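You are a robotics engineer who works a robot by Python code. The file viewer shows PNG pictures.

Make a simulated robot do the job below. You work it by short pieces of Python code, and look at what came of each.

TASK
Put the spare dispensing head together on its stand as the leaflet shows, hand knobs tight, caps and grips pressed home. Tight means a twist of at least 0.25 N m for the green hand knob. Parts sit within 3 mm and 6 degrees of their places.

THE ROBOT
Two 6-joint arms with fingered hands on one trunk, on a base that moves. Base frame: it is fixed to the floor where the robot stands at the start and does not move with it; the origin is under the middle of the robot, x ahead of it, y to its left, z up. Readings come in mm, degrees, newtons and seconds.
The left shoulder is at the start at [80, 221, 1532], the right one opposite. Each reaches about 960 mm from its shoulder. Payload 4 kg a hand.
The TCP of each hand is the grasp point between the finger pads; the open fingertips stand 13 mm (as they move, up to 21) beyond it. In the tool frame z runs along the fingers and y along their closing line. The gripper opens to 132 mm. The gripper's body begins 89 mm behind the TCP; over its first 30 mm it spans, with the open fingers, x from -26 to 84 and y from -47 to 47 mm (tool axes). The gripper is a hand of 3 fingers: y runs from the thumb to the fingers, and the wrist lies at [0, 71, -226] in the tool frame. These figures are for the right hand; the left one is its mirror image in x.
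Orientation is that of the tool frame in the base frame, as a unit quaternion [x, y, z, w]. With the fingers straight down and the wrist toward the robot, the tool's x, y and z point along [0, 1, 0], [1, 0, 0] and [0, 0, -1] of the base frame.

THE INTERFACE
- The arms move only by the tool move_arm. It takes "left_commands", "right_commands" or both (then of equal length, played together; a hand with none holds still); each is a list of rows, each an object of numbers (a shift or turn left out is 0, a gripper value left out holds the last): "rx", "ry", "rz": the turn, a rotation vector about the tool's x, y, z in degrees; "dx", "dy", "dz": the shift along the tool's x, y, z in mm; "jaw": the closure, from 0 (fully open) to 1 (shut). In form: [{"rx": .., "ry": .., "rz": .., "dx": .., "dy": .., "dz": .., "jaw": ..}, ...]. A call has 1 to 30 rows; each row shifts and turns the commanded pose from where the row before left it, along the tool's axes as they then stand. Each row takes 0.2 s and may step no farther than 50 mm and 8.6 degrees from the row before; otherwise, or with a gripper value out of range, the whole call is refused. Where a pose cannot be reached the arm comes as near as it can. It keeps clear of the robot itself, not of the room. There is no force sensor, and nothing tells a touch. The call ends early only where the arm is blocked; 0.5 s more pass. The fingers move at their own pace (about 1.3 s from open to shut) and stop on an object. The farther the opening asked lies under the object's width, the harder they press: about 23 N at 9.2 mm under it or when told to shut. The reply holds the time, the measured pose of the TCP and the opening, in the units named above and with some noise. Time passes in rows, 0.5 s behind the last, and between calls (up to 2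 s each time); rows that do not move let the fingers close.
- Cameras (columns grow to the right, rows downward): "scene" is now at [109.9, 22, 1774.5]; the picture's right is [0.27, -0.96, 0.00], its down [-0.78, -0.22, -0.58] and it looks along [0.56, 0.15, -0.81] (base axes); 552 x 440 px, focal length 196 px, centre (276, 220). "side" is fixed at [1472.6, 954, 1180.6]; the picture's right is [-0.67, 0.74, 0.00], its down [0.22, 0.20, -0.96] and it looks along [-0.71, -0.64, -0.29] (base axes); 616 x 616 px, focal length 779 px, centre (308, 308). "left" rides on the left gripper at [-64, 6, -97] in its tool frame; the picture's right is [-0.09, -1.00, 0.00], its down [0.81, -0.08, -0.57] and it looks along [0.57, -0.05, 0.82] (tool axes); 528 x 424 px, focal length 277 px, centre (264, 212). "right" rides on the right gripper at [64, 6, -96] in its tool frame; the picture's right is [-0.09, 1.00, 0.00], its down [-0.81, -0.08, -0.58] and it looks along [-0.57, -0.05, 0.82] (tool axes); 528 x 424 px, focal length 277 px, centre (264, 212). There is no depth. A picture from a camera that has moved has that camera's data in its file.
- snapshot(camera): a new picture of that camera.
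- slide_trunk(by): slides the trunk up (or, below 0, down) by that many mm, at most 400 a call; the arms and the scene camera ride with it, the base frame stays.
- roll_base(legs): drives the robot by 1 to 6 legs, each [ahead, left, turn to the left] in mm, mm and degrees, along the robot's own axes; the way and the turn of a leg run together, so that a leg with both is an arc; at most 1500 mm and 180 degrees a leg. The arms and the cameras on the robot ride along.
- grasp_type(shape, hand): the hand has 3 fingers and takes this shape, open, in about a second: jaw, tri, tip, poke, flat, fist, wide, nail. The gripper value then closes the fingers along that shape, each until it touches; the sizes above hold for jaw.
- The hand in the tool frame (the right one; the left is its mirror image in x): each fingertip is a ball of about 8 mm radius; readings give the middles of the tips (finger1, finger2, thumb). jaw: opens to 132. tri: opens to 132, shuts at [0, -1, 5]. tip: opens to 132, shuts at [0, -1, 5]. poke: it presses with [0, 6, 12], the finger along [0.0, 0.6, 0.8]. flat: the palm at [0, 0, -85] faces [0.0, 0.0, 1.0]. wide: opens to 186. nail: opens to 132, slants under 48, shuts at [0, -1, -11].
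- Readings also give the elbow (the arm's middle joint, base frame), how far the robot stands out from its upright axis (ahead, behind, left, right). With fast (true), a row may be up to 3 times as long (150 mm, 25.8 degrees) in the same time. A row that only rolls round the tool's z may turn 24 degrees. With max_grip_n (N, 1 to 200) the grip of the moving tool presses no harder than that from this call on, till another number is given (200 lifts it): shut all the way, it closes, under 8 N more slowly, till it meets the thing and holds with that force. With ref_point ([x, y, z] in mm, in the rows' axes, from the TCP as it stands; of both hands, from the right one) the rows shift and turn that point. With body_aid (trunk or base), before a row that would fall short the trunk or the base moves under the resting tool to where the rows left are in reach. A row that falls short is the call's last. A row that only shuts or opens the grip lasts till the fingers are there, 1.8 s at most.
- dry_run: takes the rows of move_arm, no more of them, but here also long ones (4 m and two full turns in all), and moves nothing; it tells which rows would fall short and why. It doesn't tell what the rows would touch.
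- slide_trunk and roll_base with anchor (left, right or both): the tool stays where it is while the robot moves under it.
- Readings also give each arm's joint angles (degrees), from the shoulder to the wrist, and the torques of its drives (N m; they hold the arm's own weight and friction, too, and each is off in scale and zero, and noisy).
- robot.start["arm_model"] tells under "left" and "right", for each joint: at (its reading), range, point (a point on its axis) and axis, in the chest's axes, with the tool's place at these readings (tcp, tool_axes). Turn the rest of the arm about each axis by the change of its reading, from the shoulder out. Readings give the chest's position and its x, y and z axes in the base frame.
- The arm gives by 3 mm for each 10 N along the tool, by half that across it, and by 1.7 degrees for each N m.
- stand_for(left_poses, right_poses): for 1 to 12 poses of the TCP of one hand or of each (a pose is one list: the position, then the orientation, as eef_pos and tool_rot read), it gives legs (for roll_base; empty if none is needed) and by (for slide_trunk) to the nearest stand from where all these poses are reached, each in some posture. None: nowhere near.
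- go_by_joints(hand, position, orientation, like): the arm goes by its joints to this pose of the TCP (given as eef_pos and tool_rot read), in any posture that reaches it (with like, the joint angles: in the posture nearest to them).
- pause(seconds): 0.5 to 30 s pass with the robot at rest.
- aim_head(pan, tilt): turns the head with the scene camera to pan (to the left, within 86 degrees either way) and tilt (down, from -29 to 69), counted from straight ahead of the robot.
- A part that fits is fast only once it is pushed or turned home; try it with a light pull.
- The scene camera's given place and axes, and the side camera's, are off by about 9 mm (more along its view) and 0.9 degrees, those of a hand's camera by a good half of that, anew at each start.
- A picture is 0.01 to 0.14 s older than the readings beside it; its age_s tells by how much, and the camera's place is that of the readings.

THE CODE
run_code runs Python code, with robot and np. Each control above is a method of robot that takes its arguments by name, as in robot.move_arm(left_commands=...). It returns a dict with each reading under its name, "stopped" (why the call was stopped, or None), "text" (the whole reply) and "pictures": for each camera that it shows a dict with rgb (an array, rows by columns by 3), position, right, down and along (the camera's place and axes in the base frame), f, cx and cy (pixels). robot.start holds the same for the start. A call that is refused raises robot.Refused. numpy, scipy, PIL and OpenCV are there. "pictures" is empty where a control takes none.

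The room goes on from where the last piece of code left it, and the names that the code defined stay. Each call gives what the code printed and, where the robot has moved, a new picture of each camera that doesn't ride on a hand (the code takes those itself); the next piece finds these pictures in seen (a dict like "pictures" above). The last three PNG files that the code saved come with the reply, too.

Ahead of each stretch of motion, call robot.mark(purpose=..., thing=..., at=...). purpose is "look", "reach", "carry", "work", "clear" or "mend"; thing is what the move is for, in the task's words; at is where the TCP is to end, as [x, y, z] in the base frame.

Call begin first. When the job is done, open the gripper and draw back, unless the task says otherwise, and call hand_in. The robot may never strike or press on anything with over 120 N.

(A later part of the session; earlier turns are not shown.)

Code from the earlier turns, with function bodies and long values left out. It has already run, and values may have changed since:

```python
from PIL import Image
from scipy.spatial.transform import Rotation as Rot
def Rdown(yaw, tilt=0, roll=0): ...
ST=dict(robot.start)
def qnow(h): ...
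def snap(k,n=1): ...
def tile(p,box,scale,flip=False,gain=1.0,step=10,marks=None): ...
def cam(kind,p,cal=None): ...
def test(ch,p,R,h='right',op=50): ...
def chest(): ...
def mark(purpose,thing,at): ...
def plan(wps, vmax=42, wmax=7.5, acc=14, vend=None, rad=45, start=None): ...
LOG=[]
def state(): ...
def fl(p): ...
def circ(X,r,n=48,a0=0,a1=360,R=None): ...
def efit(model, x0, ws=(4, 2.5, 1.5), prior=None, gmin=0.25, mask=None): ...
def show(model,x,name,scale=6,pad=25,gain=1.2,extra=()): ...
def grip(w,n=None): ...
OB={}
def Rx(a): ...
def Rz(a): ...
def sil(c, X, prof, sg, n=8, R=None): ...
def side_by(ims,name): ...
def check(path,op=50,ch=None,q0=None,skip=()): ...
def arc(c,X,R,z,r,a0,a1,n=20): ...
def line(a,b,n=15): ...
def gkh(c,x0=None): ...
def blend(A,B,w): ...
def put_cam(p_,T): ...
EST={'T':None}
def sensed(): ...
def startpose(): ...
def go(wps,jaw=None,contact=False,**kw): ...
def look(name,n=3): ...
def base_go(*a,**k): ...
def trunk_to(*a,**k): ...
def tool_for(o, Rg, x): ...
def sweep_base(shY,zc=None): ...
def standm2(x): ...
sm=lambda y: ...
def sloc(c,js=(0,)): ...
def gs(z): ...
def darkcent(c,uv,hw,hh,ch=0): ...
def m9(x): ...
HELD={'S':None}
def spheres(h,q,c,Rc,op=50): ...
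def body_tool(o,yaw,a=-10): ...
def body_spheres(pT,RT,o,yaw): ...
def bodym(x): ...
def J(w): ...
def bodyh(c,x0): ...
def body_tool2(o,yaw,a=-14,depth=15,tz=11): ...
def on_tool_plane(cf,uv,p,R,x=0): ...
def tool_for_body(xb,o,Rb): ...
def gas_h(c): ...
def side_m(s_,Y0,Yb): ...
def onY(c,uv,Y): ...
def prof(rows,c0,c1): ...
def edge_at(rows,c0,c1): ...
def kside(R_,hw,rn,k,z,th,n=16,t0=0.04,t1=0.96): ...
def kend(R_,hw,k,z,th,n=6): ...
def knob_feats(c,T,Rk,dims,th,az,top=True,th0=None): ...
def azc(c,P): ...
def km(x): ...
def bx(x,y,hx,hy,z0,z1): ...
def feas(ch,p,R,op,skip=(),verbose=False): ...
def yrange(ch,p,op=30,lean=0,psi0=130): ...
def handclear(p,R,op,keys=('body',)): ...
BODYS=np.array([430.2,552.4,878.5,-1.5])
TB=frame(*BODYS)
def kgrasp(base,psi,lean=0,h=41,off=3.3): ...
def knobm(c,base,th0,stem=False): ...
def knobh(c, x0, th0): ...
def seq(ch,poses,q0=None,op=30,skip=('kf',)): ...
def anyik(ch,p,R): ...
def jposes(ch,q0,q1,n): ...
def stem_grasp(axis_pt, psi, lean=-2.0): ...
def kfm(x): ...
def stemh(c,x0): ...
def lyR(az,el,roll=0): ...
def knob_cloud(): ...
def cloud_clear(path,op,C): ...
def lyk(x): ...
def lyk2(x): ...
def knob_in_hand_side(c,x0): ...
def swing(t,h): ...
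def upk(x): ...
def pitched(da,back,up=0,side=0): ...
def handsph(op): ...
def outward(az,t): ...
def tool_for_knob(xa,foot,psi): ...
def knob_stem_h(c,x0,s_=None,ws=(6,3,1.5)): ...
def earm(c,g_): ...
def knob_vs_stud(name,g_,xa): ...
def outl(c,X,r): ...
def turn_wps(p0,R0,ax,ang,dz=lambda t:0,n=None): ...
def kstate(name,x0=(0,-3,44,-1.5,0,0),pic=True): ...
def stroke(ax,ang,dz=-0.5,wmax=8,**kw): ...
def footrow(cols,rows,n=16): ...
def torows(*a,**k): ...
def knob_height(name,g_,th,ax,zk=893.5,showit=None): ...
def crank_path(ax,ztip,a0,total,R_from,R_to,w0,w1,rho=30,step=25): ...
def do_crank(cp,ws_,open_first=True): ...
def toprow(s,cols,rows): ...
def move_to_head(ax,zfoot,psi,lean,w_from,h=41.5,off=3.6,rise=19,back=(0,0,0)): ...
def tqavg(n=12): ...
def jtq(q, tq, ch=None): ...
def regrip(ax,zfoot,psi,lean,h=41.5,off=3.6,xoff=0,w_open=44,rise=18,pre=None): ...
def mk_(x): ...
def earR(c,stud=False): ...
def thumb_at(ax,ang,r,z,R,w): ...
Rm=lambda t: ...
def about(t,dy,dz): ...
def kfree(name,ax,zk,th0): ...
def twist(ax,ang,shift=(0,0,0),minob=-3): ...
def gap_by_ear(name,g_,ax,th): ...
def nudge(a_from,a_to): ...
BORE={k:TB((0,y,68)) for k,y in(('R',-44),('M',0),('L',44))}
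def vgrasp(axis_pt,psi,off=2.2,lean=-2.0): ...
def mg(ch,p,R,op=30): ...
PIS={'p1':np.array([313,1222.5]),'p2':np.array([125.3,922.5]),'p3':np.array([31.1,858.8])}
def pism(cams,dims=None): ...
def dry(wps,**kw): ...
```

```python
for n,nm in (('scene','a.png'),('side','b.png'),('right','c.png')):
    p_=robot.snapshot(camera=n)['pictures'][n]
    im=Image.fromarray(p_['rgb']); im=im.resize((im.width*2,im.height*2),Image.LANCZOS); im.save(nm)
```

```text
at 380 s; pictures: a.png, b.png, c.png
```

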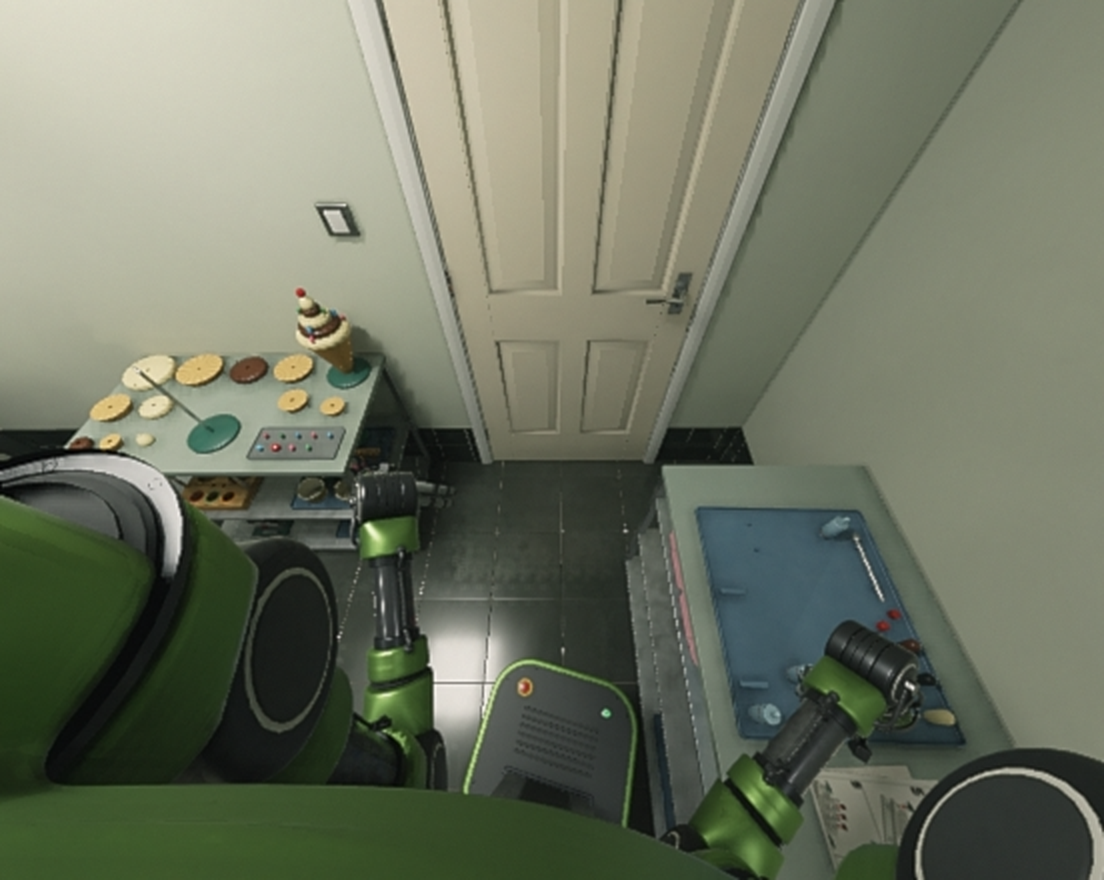

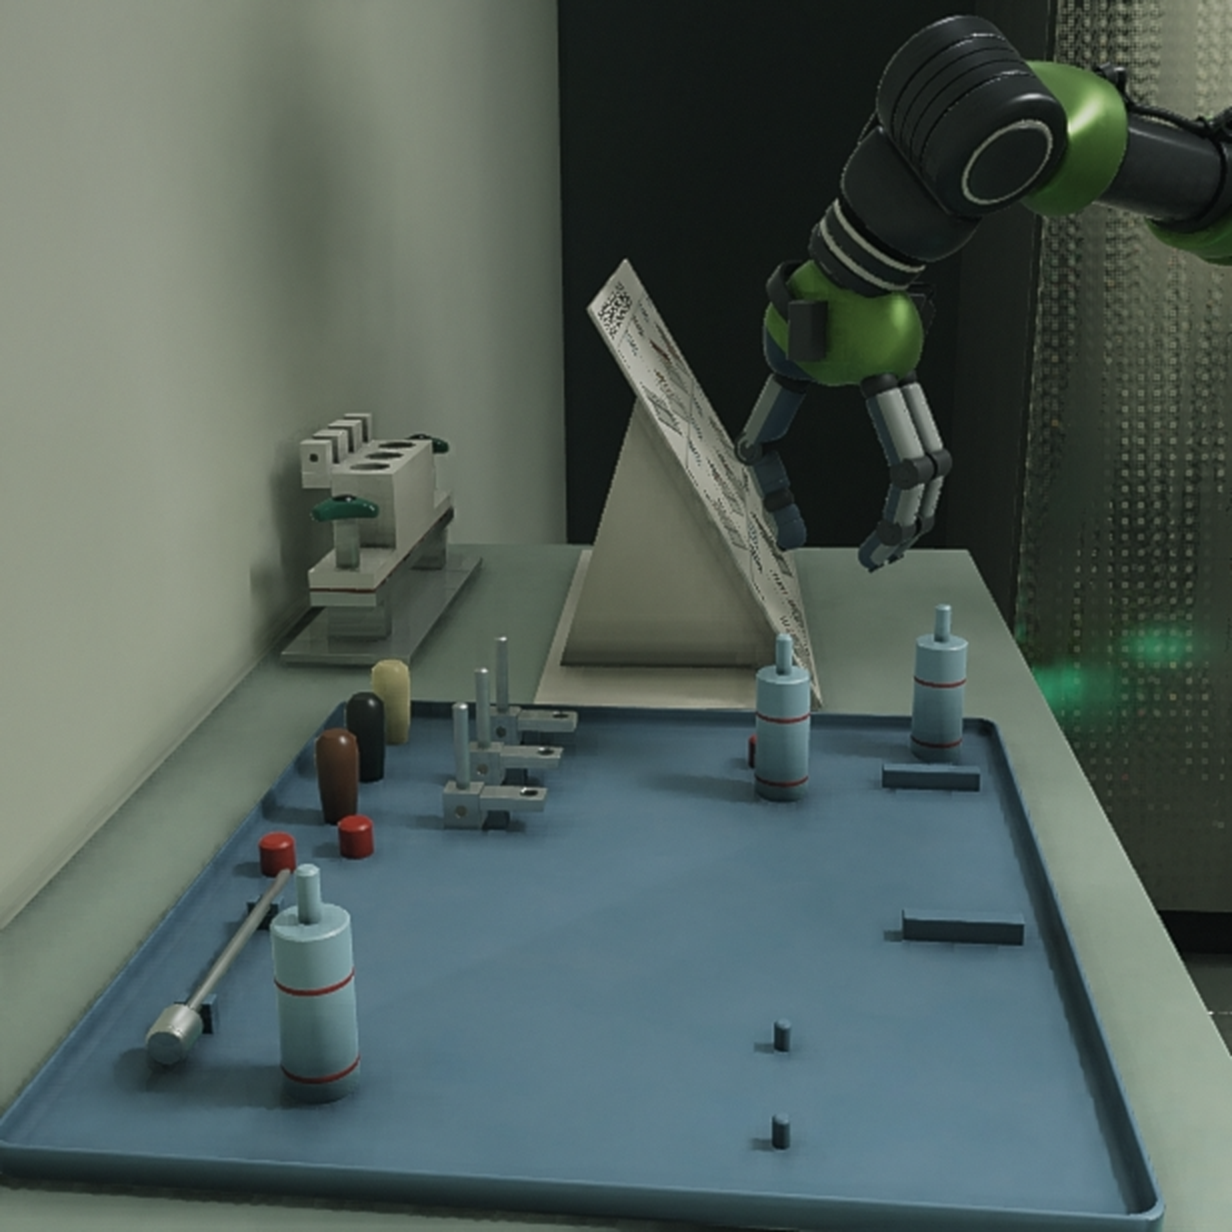

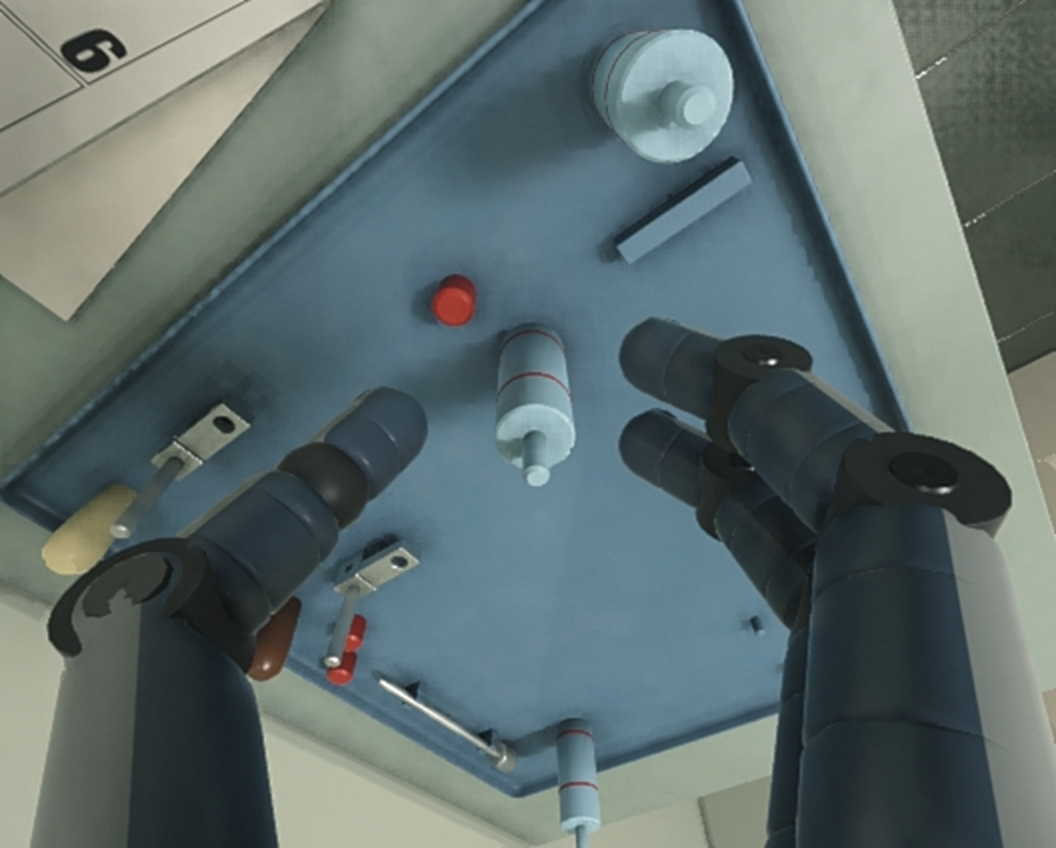

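```python
c=look('p2a',4); cs=cam('side',snap('side',4))
for k in ('p2','p3'):
    m=pism([c,cs]); x=efit(m,[*PIS[k],14.7,71.5,4.3,93],prior=[5,5,1,2,1,2]); print(k,x,efit.info)
    show(m,x,'%s.png'%k,scale=6)
    m=pism([c]); x=efit(m,[*PIS[k],14.7,71.5,4.3,93],prior=[5,5,.1,.1,.1,.1]); print(k,'hand',x,efit.info)
    m=pism([cs]); x=efit(m,[*PIS[k],14.7,71.5,4.3,93],prior=[5,.1,1,1,1,1]); print(k,'side',x,efit.info)
print(qnow('right'))
for psi in (95,110,125,147,170):
    p,R=vgrasp((*PIS['p2'],891.5),psi)
    t=test(chest(),p,R,op=41)
    print(psi,t[0].round(),t[1],t[2], dry([(p+[0,0,45],R),(p,R)])[:200])
```

```text
p2 [125.4 921.   15.   71.1   4.5  92.7] n 104/104 med 0.17
p2 hand [125.2 920.9  14.8  71.5   4.3  93. ] n 52/52 med 0.22
p2 side [125.5 922.5  15.   71.6   4.6  92.1] n 52/52 med 0.14
p3 [ 30.6 857.5  15.   71.3   4.4  92.7] n 101/104 med 0.16
p3 hand [ 30.6 857.4  15.   71.5   4.4  93. ] n 49/52 med 0.15
p3 side [ 30.9 858.8  14.6  71.8   4.4  93. ] n 52/52 med 0.12
[  35.1  -23.8  124.3  -37.5  -87.4 -110.5]
95 [  35.   -7.   99.  -33. -112.  -62.] 2.713824099829168 (np.float64(337.5369031961637), np.float64(72.15337431551667)) right hand would fall short: row 7 (row 7: joint 5 at its end (1 is at the shoulder); short by 7.0 mm and 5.0 degrees; another posture of the arm reaches the last pose; with body_aid the robot looks f
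110 [  33.   -9.  101.  -36. -104.  -74.] 10.616784774169957 (np.float64(335.1540603356783), np.float64(72.6558375018169)) every row is in reach
right fingertips at the last pose, as now bent (base frame): [[808.0, 498.0, 890.0], [829.0, 485.0, 890.0], [787.0, 442.0, 890.0]]
125 [ 33. -12. 103. -38. -96. -86.] 19.429297975311613 (np.float64(335.0810710556288), np.float64(79.09567370079635)) every row is in reach
right fingertips at the last pose, as now bent (base frame): [[801.0, 498.0, 890.0], [824.0, 491.0, 890.0], [795.0, 438.0, 890.0]]
147 [  33.  -15.  106.  -37.  -82. -103.] 33.48145190150018 (np.float64(323.0238454198197), np.float64(95.65517019328911)) every row is in reach
right fingertips at the last pose, as now bent (base frame): [[790.0, 495.0, 890.0], [814.0, 497.0, 890.0], [807.0, 437.0, 890.0]]
170 [  35.  -18.  109.  -31.  -67. -125.] 38.26872525346754 (np.float64(314.6086857062474), np.float64(83.50017223567146)) every row is in reach
right fingertips at the last pose, as now bent (base frame): [[781.0, 487.0, 890.0], [802.0, 498.0, 890.0], [819.0, 441.0, 890.0]]
at 380 s; pictures: scene, side, p2.png, p3.png
```

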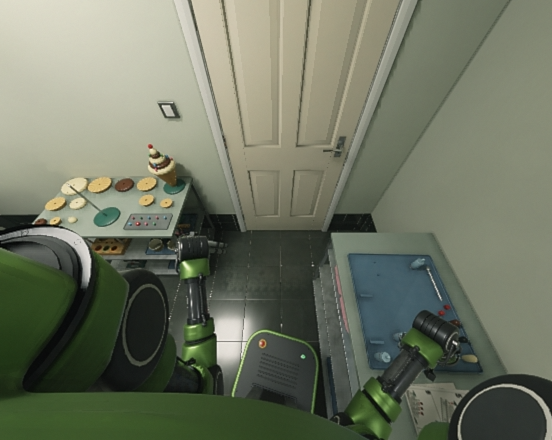

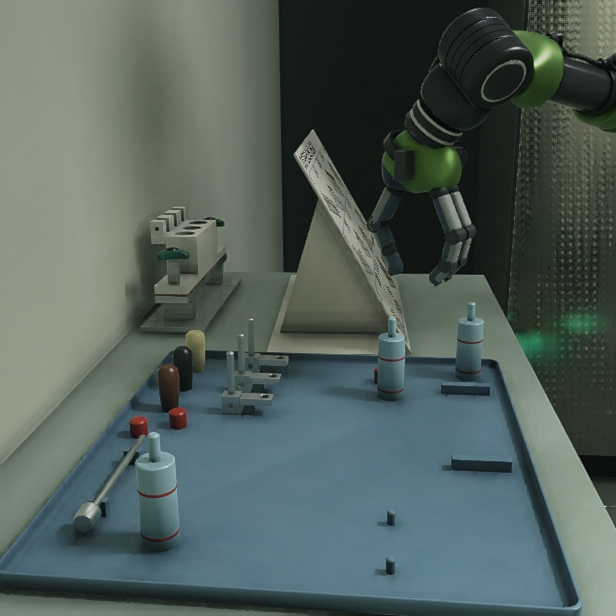

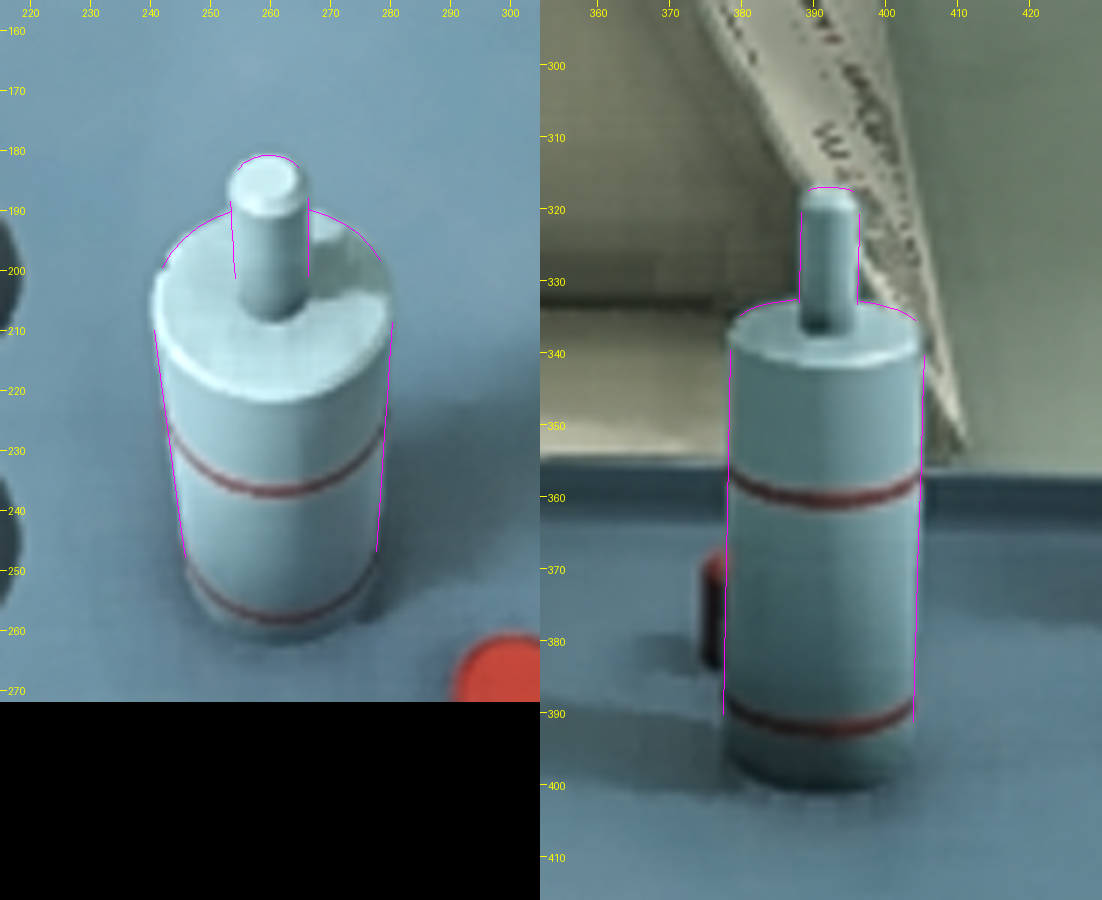

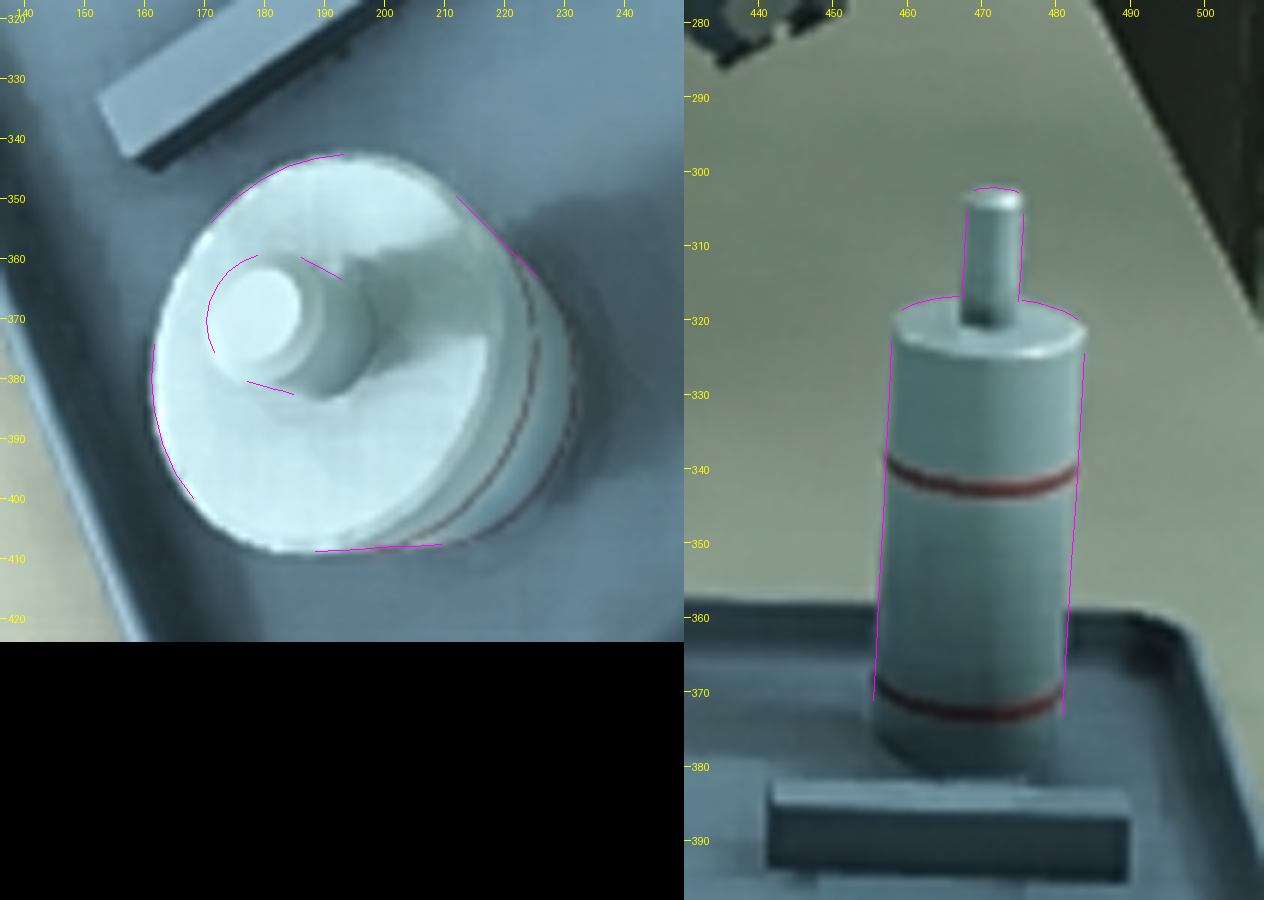

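```python
PIS['p2']=np.array([125.3,921.0]);PIS['p3']=np.array([30.7,857.6])
p,R=vgrasp((*PIS['p2'],891.3),138)
mark('reach','blue piston',p)
r=go([(p+[0,0,48],R),(p,R)],skip=('p2',),vmax=35,vend=8,rad=22,max_grip_n=6)
c=look('p2b',4); cs=cam('side',snap('side',4))
def pis_in_tool(x,z):
    p0,R0=startpose(); return R0.T@(np.array([x[0],x[1],z])-p0)
m=pism([c]); x=efit(m,[*PIS['p2'],14.9,71.3,4.4,92.8],prior=[5,5,.1,.1,.1,.1]); print('hand',x,efit.info,pis_in_tool(x,891.3))
show(m,x,'a.png',scale=4,pad=60)
side_by([tile(cs,(340,240,450,410),5)],'b.png')
```

```text
{'n': 6, 'err': 0.0, 'margin': 23, 'wall': 329, 'leaf': 70, 'q': array([ 33., -14., 105., -38., -87., -96.]), 'near': {}}
tcp [126.6 918.7 896.6] yaw/tilt/roll [138.1  -1.4   1.3] w 41.5 tips [[11.9, 28.3, 6.0], [-11.6, 29.0, 6.2], [-0.6, -30.1, 3.9]] err [-0.4 -0.7  0.8] [ 0.  -0.1  0.1]
sensed - aim [-0.4 -0.3  0.6]
hand [125.9 921.4  14.9  71.3   4.5  92.9] n 52/52 med 0.24 [-1.   1.9  4.9]
at 382 s; pictures: scene, side, a.png, b.png
```

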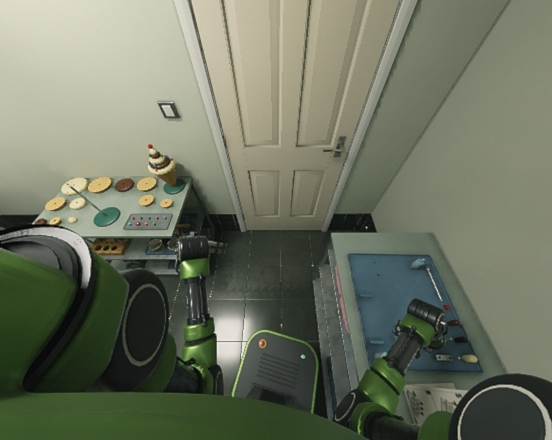

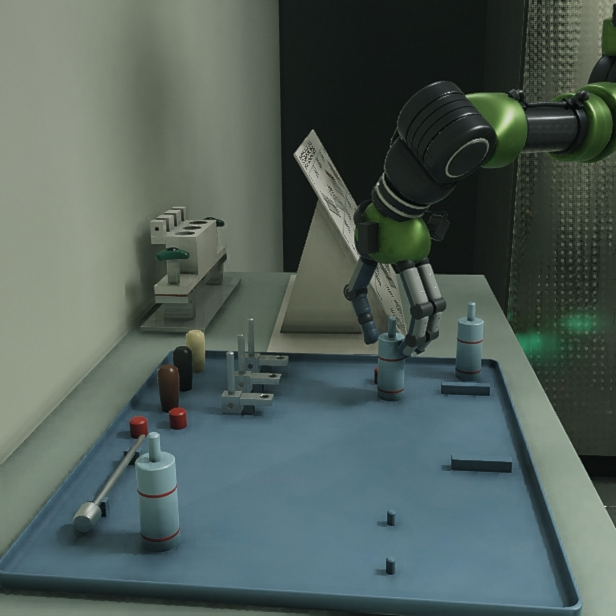

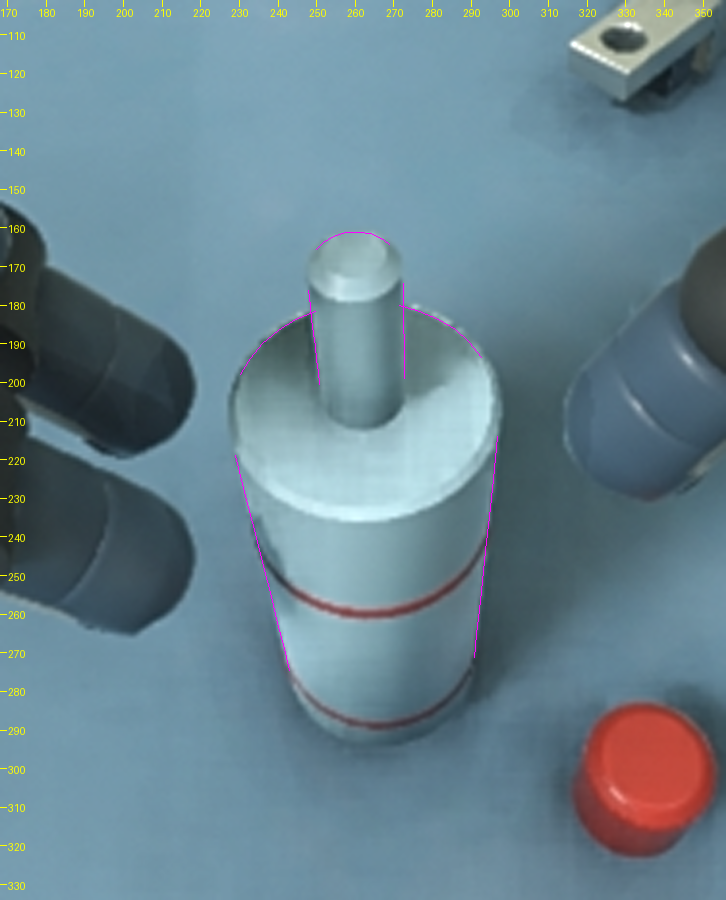

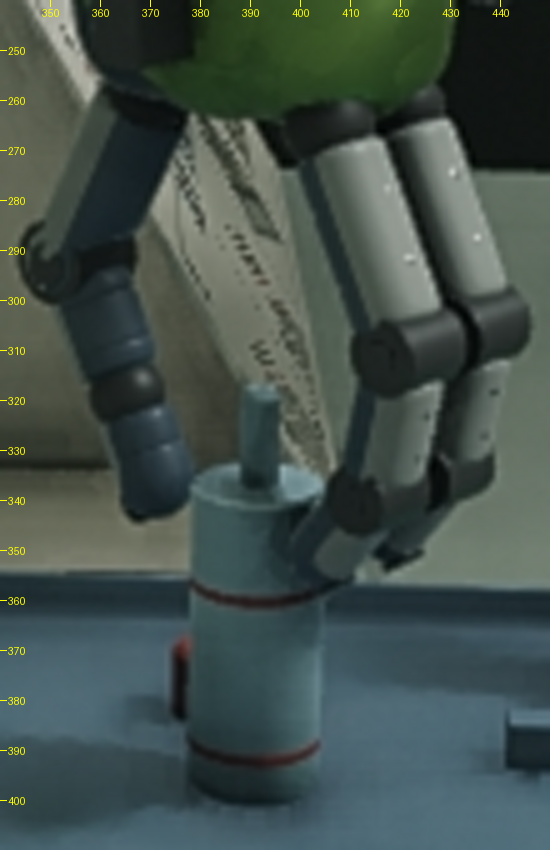

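```python
r=grip(21.5,6)
c0=look('p2c',3)
p,R=startpose()
OB.pop('p2',None)
mark('carry','blue piston',(429,508,1035))
r=go([(p+[0,0,30],R)],vmax=14,acc=6)
c=look('p2d',4); cs=cam('side',snap('side',4))
def pis3(cams):
    # x = axis point at the body top (3), tilts about X and Y (deg)
    def m(x):
        Rr=Rot.from_rotvec(np.radians([x[3],x[4],0])).as_matrix();o=np.array(x[:3])-Rr[:,2]*71.3;M=[]
        for k in cams:
            M+=[(k,sil(k,o,((6,14.95),(54,14.95)),sg,R=Rr,n=12)) for sg in(-1,1)]+[(k,sil(k,o,((76,4.45),(90,4.45)),sg,R=Rr)) for sg in(-1,1)]+[(k,arc(k,o,Rr,92.8,3.9,120,240,8)),(k,arc(k,o,Rr,0.5,14.4,-50,50,10))]
        return M
    return m
m=pis3([c,cs]); x=efit(m,[125.9,921.4,899.1+30,0,0],prior=[5,5,5,3,3]); print(x,efit.info)
p0,R0=startpose(); print('top in tool',R0.T@(x[:3]-p0))
show(m,x,'a.png',scale=5,pad=40)
```

```text
grip: tcp [126.5 918.4 896.4] yaw/tilt/roll [138.1  -1.4   1.3] w 25.4 tips [[11.9, 19.1, 5.1], [-12.2, 22.1, 4.7], [-0.2, -19.0, 4.6]] None
{'n': 4, 'err': 0.0, 'margin': 24, 'wall': 332, 'leaf': 89, 'q': array([ 33., -14., 110., -38., -91., -99.]), 'near': {}}
tcp [126.3 920.2 924.1] yaw/tilt/roll [138.1  -1.4   1.3] w 23.6 tips [[12.2, 19.2, 4.2], [-12.3, 20.9, 5.0], [-0.2, -19.0, 4.6]] err [-0.5  0.9 -2.1] [-0.  -0.   0.1]
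sensed - aim [-0.5  0.6 -1.6]
[125.5 923.  926.8  -0.8  -0. ] n 111/116 med 0.22
top in tool [-1.8  3.1 -1.5]
at 385 s; pictures: scene, side, a.png
```

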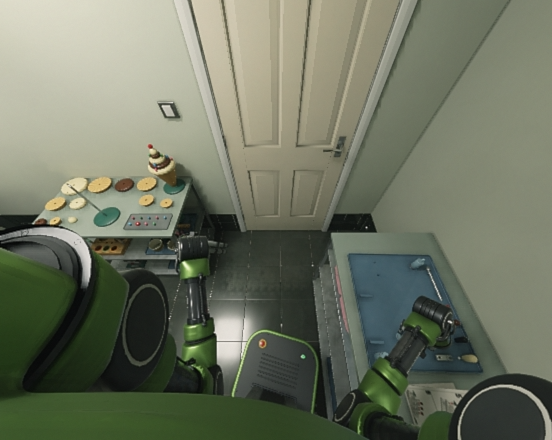

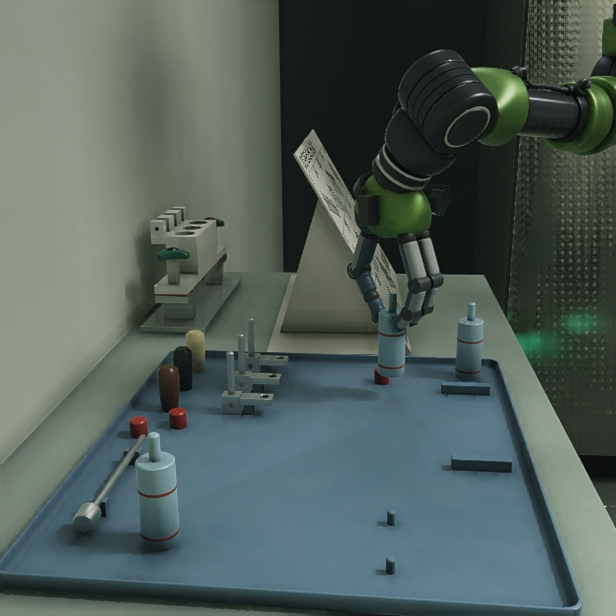

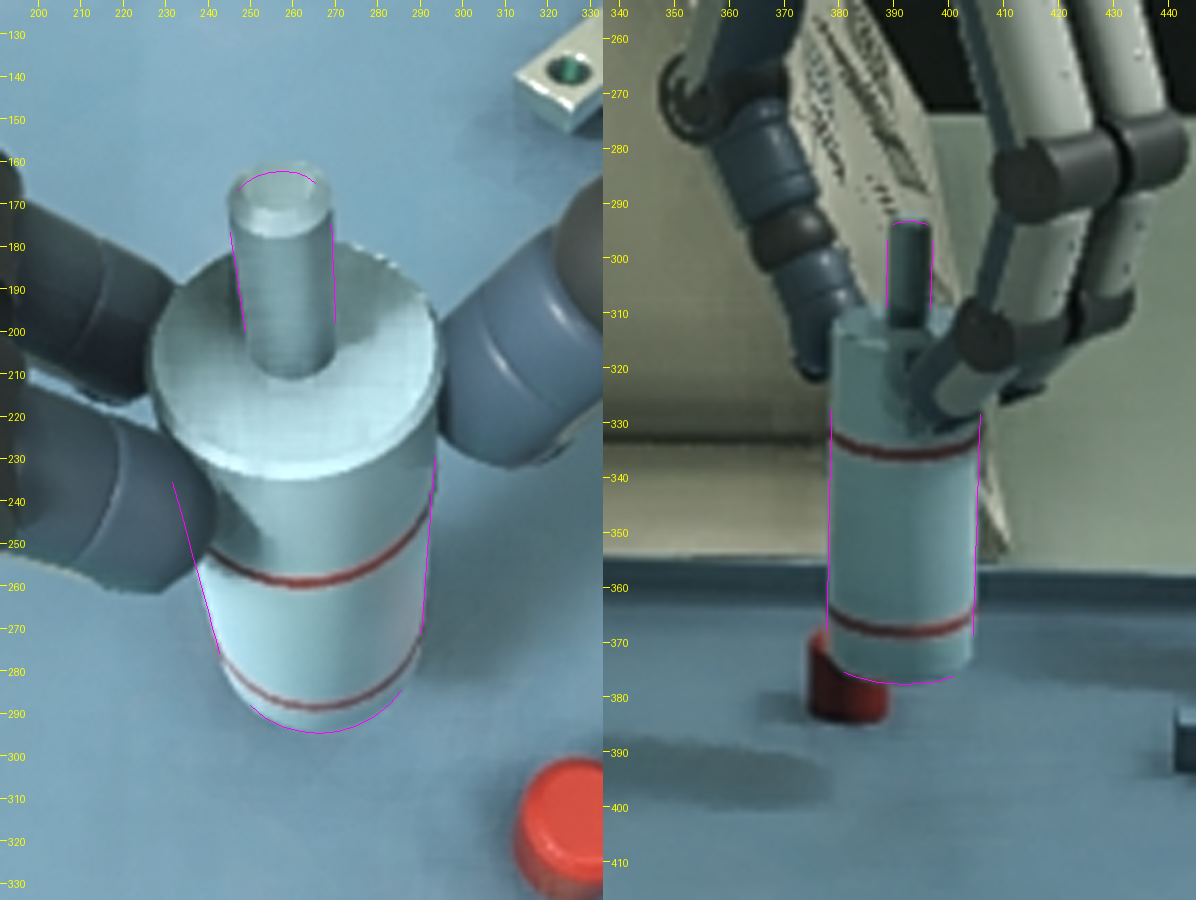

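```python
def pisS(top=(-1.2,2.8,-2.7)):
    t=np.array(top,float);ax=Rx(2.0)@np.array([0,0,1.])
    L=[(*(t+ax*s),15.2) for s in (14,28,42,56)]
    for a in np.arange(0,360,45):
        L.append((*(t+ax*68.3+12*np.array([np.cos(np.radians(a)),np.sin(np.radians(a)),0])),3))
    return np.array(L)
HELD['S']=pisS()
def carry_wps(tgt,psi,zh=1031,via=((300,900,1005,122),(400,800,1031,116))):
    p,R=vgrasp((tgt[0],tgt[1],zh-4.6),psi)
    W=[(np.array(v[:3],float),Rdown(v[3])@Rx(-2)) for v in via]+[(p,R)]
    return W
st=startpose()
W=[(st[0]+[8,0,45],st[1])]+carry_wps(BORE['R'],114,zh=1026)
path=plan(W,start=st); print(check(path,24)); print(check.tr[:,:6].round()[::2])
print(dry(W)[:300])
print(dry([(st[0],st[1])]+W[1:2])[:100])
for z in (1026,1000,975,965):
    p,R=vgrasp((*BORE['R'][:2],z-4.6),114);print(z,test(chest(),p,R,op=24)[1:],handclear(p,R,24),handclear(p,R,33))
```

```text
{'n': 18, 'err': 0.0, 'margin': 12, 'wall': 25, 'leaf': 43, 'q': array([  95.,   33.,   67.,  -27.,  -73., -133.]), 'near': {'body': 9.4}}
[[  33.  -14.  112.  -38.  -93. -100.]
 [  38.   -8.  114.  -38.  -97. -106.]
 [  46.    3.  105.  -38.  -99. -108.]
 [  53.   12.   96.  -38.  -98. -109.]
 [  62.   19.   88.  -37.  -95. -112.]
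 [  70.   22.   85.  -35.  -91. -117.]
 [  79.   24.   82.  -32.  -86. -123.]
 [  88.   27.   77.  -30.  -80. -129.]
 [  94.   32.   69.  -28.  -74. -132.]]
every row is in reach
right fingertips at the last pose, as now bent (base frame): [[659.0, -5.0, 1020.0], [681.0, -14.0, 1020.0], [651.0, -44.0, 1019.0]]
every row is in reach
right fingertips at the last pose, as now bent (base frame): [[888.0, 338.0, 1
1026 (11.632328132995355, (np.float64(25.360145258674606), np.float64(91.61891516741207))) (np.float64(45.978506877170254), np.float64(25.359941759680908)) (np.float64(45.358636703451914), np.float64(25.359941759680908))
1000 (11.631199397362437, (np.float64(25.360243988486047), np.float64(80.68451130967894))) (np.float64(21.635893610555122), np.float64(25.359941759680908)) (np.float64(20.642038345693052), np.float64(25.359941759680908))
975 (11.630100700109438, (np.float64(25.360670512160596), np.float64(71.0450777479679))) (np.float64(5.6833106757181415), np.float64(25.359941759680908)) (np.float64(3.7593242047987587), np.float64(25.359941759680908))
965 (11.629655415002702, (np.float64(25.361113808833295), np.float64(67.45279216913765))) (np.float64(2.2932324237729595), np.float64(25.359941759680908)) (np.float64(2.1519823889182934), np.float64(25.359941759680908))
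at 385 s; pictures: scene, side
```

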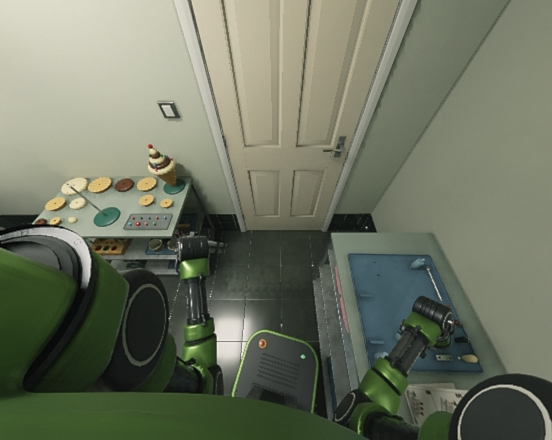

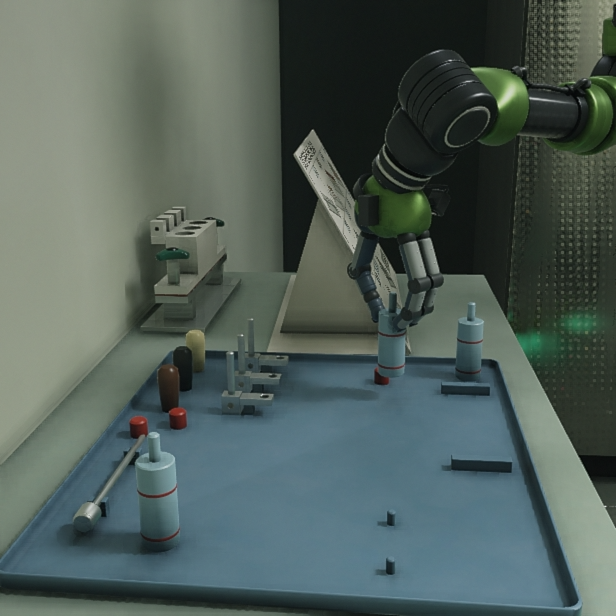

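```python
mark('carry','blue piston',W[-1][0])
r=go(W,vmax=38,acc=10,vend=8)
c=look('p2e',4); cs=cam('side',snap('side',4))
p0,R0=startpose()
m=pis3([c,cs]); x=efit(m,[*(p0+R0@np.array([-1.2,2.8,-2.7])),0,0],prior=[5,5,5,3,3]); print(x,efit.info)
print('top in tool',R0.T@(x[:3]-p0))
ex=[(k,circ(BORE[b],15.4)) for k in (c,cs) for b in 'RML']
show(m,x,'a.png',scale=5,pad=20,extra=ex)
```

```text
{'n': 21, 'err': 0.0, 'margin': 12, 'wall': 25, 'leaf': 43, 'q': array([  95.,   33.,   67.,  -27.,  -73., -133.]), 'near': {'body': 9.3}}
tcp [ 427.1  502.4 1023.4] yaw/tilt/roll [114.   -0.8   1.8] w 22.1 tips [[12.2, 19.2, 4.2], [-12.3, 20.9, 5.0], [-0.2, -19.0, 4.6]] err [-2.9 -3.9 -2.5] [-0.  0. -0.]
sensed - aim [-1.9 -4.1 -2.2]
[ 429.   506.5 1026.7   -0.3    0.7] n 101/116 med 0.22
top in tool [-1.7  2.9 -2.3]
at 390 s; pictures: scene, side, a.png
```

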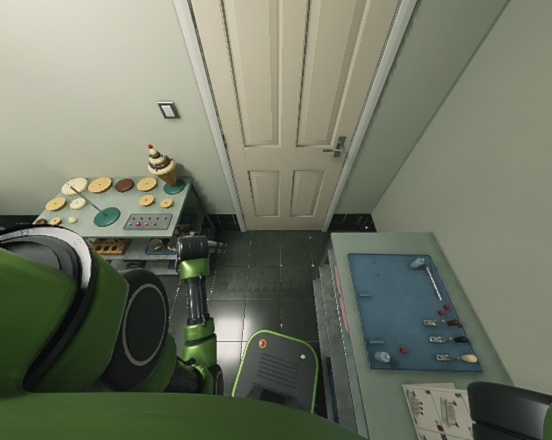

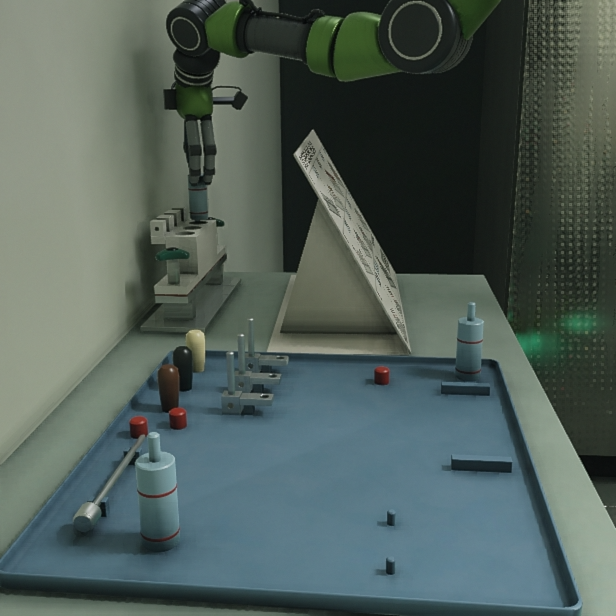

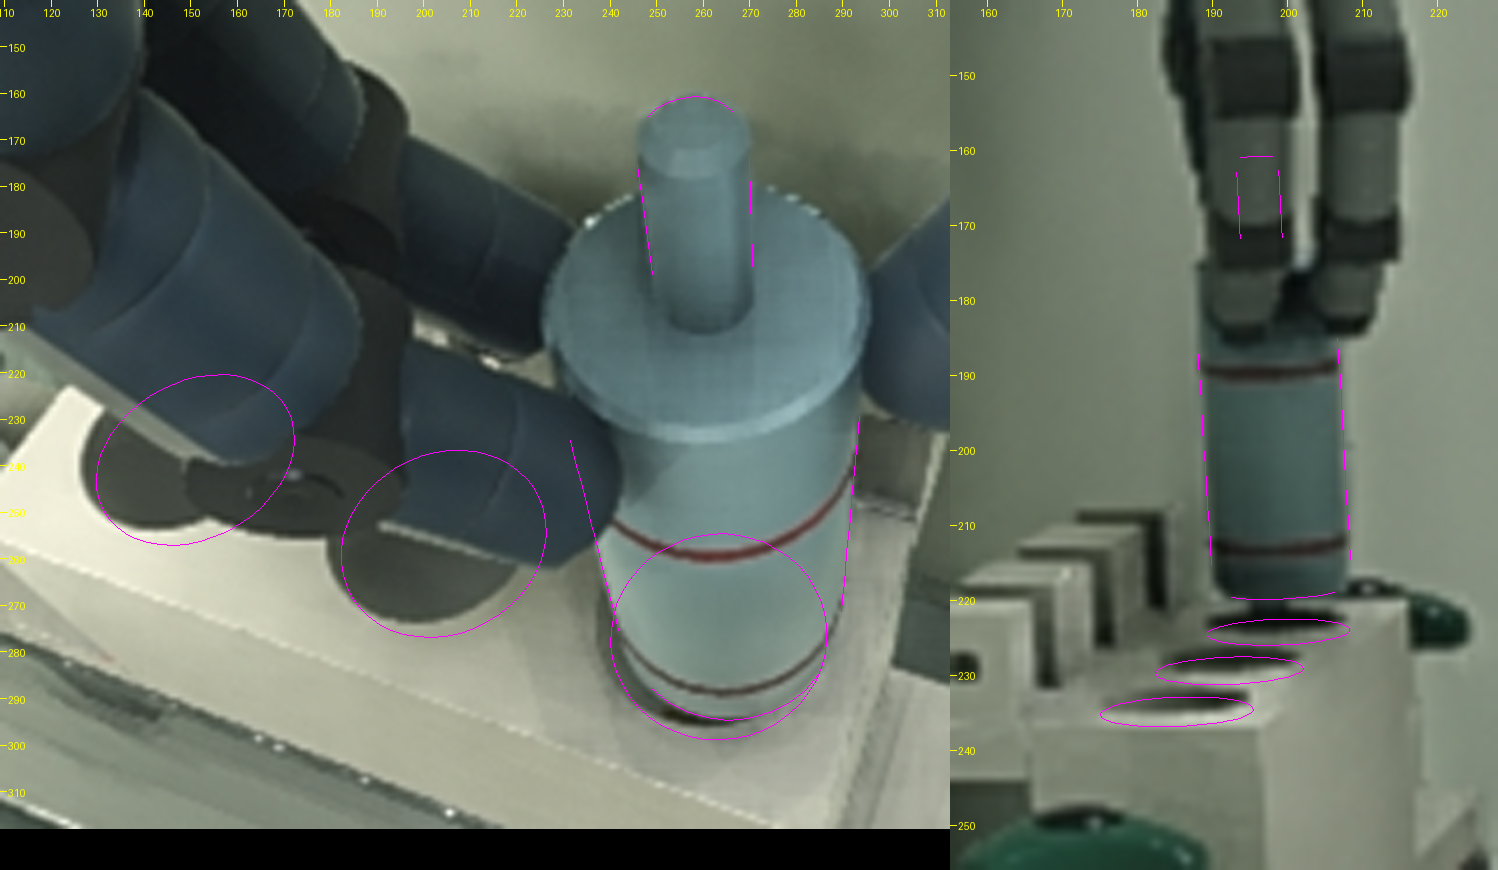

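```python
def borem(cams,which={'R':[(-75,75)],'M':[(-75,60)],'L':[(-80,30)]},side=True):
    def m(x):
        Rb=Rz(x[3]);o=np.array(x[:3]);T=lambda P:np.asarray(P,float)@Rb.T+o;M=[]
        for k in cams:
            if k['rgb'].shape[1]==528:
                for b,j in zip('RML',(-1,0,1)):
                    for a0,a1 in which.get(b,[]): M.append((k,T(circ((0,44*j,0),x[4],14,180+a0,180+a1))))
                M.append((k,T(line((-x[5],-60,0),(-x[5],60,0),24))))
                M.append((k,T(line((-20,-x[6],0),(20,-x[6],0),10))))
                M.append((k,T(line((-20,x[6],0),(10,x[6],0),10))))
            else:
                for j in(0,1):M.append((k,T(circ((0,44*j,0),x[4],30))))
                M.append((k,T(circ((0,-44,0),x[4],15,0,180))))
                M.append((k,T(line((-x[5],x[6],-5),(-x[5],x[6],-40),10))))
                M.append((k,T(line((-x[5],-x[6],-5),(-x[5],-x[6],-40),10))))
        return M
    return m
mb=borem([c,cs],which={'R':[(-35,20)],'M':[(-80,50)],'L':[(-80,20)]})
xb=efit(mb,[430.5,553.5,949,-1.5,15.4,24,68],prior=[5,5,5,1,.3,1,1],gmin=0.15);print(xb,efit.info)
show(mb,xb,'a.png',scale=5,pad=20)
Image.fromarray(np.clip(fl(c)['rgb']*1.2,0,255).astype(np.uint8)).resize((1056,848),Image.LANCZOS).save('b.png')
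```

```text
[430.3 554.1 949.3  -1.6  15.1  23.7  68.3] n 179/181 med 0.17
at 390 s; pictures: a.png, b.png
```

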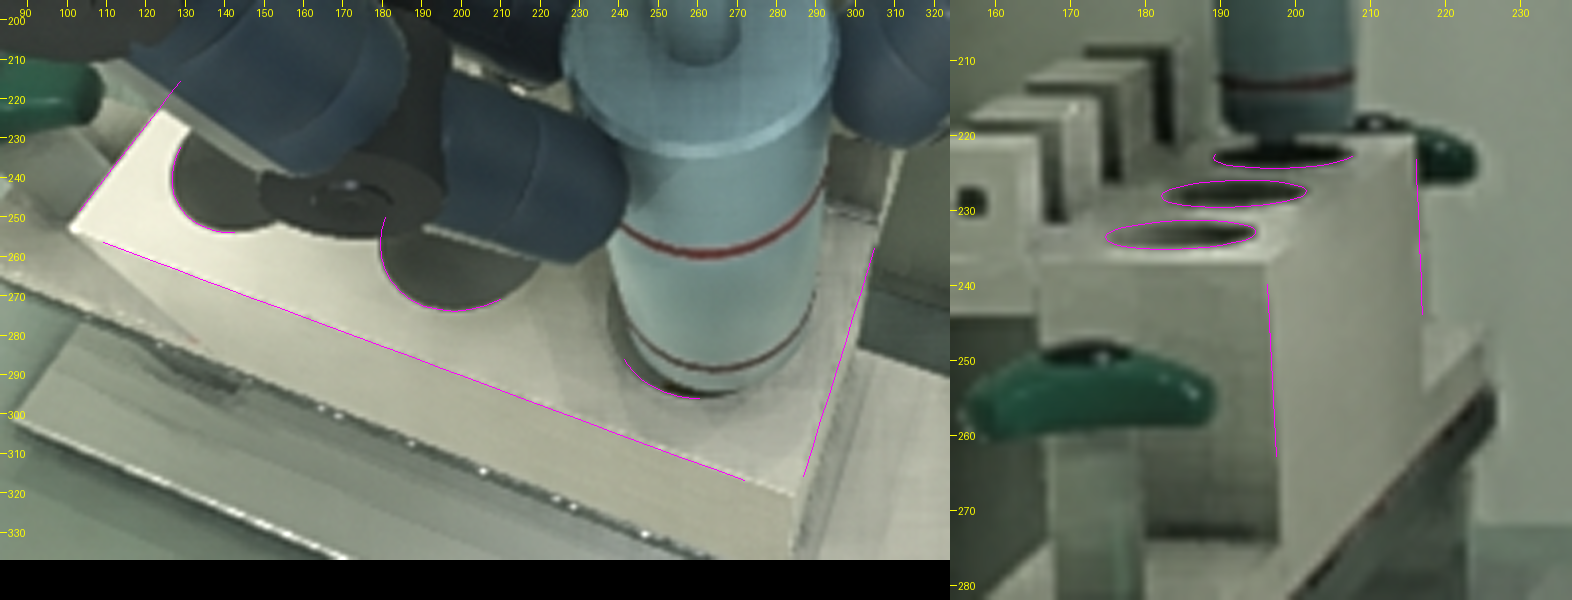

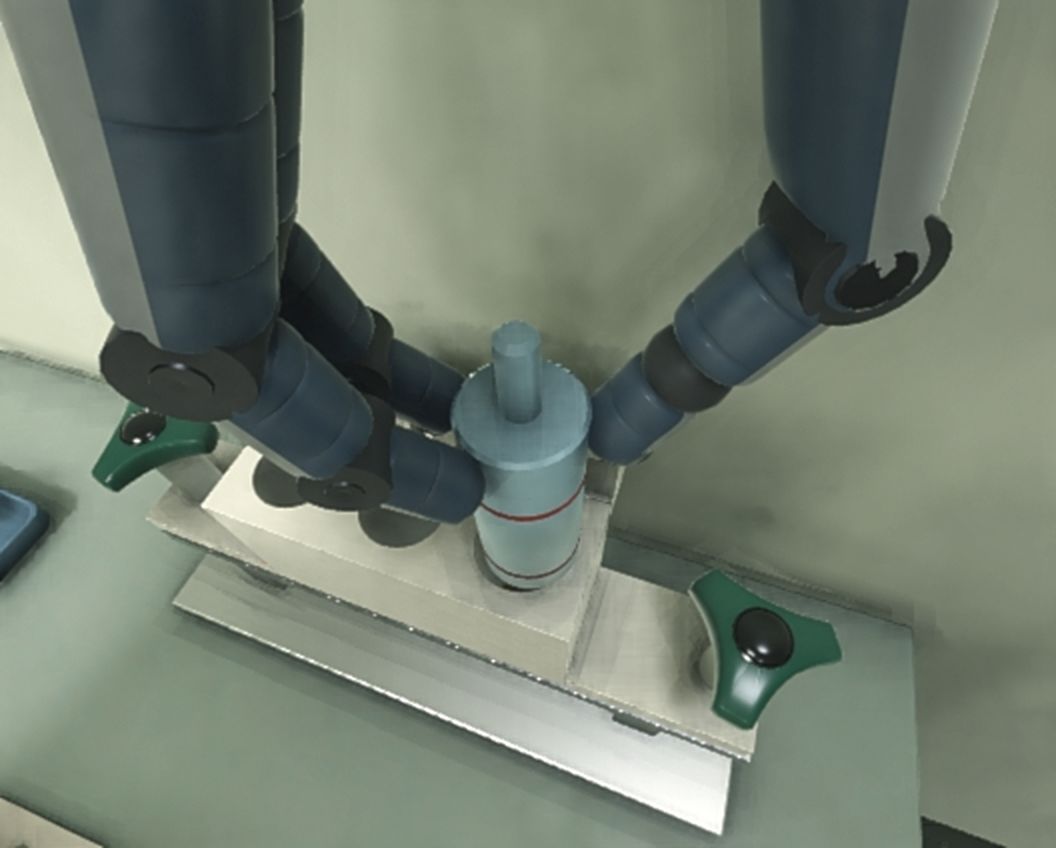

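```python
BODYS=list(BODYS);print(BODYS, type(BODYS))
def set_body(X,Y,ztop,yaw):
    global BORE
    BODYS[0],BODYS[1],BODYS[2],BODYS[3]=X,Y,ztop-68,yaw
    BORE={b:np.array([X,Y,ztop])+Rz(yaw)@np.array([0,44.*j,0]) for b,j in zip('RML',(-1,0,1))}
print(OB['body'])
old=list(BODYS); set_body(430.3,553.8,949.2,-1.55); print(BORE, TB((0,0,68)))
OB['body']=[(o[0],o[1]+BODYS[0]-old[0],o[2]+BODYS[1]-old[1],*o[3:-2],o[-2]+BODYS[2]-old[2],o[-1]+BODYS[2]-old[2]) for o in OB['body']]
def pis_pose(x):
    Rr=Rot.from_rotvec(np.radians([x[3],x[4],0])).as_matrix();return np.array(x[:3])-Rr[:,2]*71.3,Rr
def move_obj(o,Ro,o1,R1=np.eye(3),frac=1.0):
    # the tool pose that brings the held thing from (o,Ro) to (o1,R1)
    p0,R0=startpose();D=Rot.from_rotvec(frac*Rot.from_matrix(R1@Ro.T).as_rotvec()).as_matrix()
    return np.array(o1)+D@(p0-o),D@R0
o,Ro=pis_pose(x);tgt=np.array(xb[:3])+Rz(xb[3])@[0,-44,0];print(o,tgt)
p,R=move_obj(o,Ro,tgt+[0,0,2.5],frac=0.8)
r=go([(p,R)],vmax=5,acc=4,skip=('body',))
c=look('p2f',4); cs=cam('side',snap('side',4))
p0,R0=startpose()
m=pis3([c,cs]); x=efit(m,[*(p0+R0@np.array([-1.7,2.9,-2.3])),0,0],prior=[5,5,5,3,3]); print(x,efit.info,'top in tool',R0.T@(x[:3]-p0))
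mb=borem([c,cs],which={'M':[(-80,50)],'L':[(-80,20)]})
xb=efit(mb,xb,prior=[5,5,5,.3,.1,.2,.2],gmin=0.15);print(xb,efit.info)
o,Ro=pis_pose(x);tgt=np.array(xb[:3])+Rz(xb[3])@[0,-44,0];print('foot-bore',o-tgt)
show(mb,xb,'a.png',scale=5,pad=20,extra=m(x))
```

```text
[np.float64(430.2), np.float64(552.4), np.float64(878.5), np.float64(-1.5)] <class 'list'>
[('b', np.float64(430.2), np.float64(552.4), 24, 68, np.float64(-1.5), np.float64(878.5), np.float64(946.5)), ('b', np.float64(430.2), np.float64(552.4), 24, 138, np.float64(-1.5), np.float64(878.5), np.float64(890.5)), ('b', np.float64(465.1880063741445), np.float64(551.4838068092245), 11, 68, np.float64(-1.5), np.float64(934.5), np.float64(946.5)), ('b', np.float64(463.6147717808413), np.float64(491.4044015781934), 11, 7.9, np.float64(-1.5), np.float64(946.5), np.float64(968.5)), ('b', np.float64(464.61211351137126), np.float64(529.4913456597621), 11, 13.8, np.float64(-1.5), np.float64(946.5), np.float64(968.5)), ('b', np.float64(465.7638992369177), np.float64(573.4762679586867), 11, 13.8, np.float64(-1.5), np.float64(946.5), np.float64(968.5)), ('b', np.float64(466.7612409674477), np.float64(611.5632120402554), 11, 7.9, np.float64(-1.5), np.float64(946.5), np.float64(968.5))]
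{'R': array([429.1, 509.8, 949.2]), 'M': array([430.3, 553.8, 949.2]), 'L': array([431.5, 597.8, 949.2])} [430.2 552.4 946.5]
[428.2 506.1 955.4] [429.1 510.1 949.3]
{'n': 2, 'err': 0.0, 'margin': 11, 'wall': 27, 'leaf': 87, 'q': array([  95.,   32.,   68.,  -27.,  -73., -133.]), 'near': {}}
tcp [ 427.7  507.7 1020.3] yaw/tilt/roll [114.   -0.3   2.2] w 24.3 tips [[12.2, 19.2, 4.2], [-12.3, 20.9, 5.0], [-0.2, -19.0, 4.6]] err [-1.2  0.8 -0.4] [ 0.2  0.  -0. ]
sensed - aim [-1.6  0.6 -0. ]
[ 429.3  511.1 1022.4   -0.7    0.9] n 104/116 med 0.33 top in tool [-2.9  3.  -1.5]
[429.9 552.2 948.9  -1.6  15.3  23.8  68.3] n 166/167 med 0.19
foot-bore [-0.6  2.1  2.1]
at 391 s; pictures: scene, side, a.png
```

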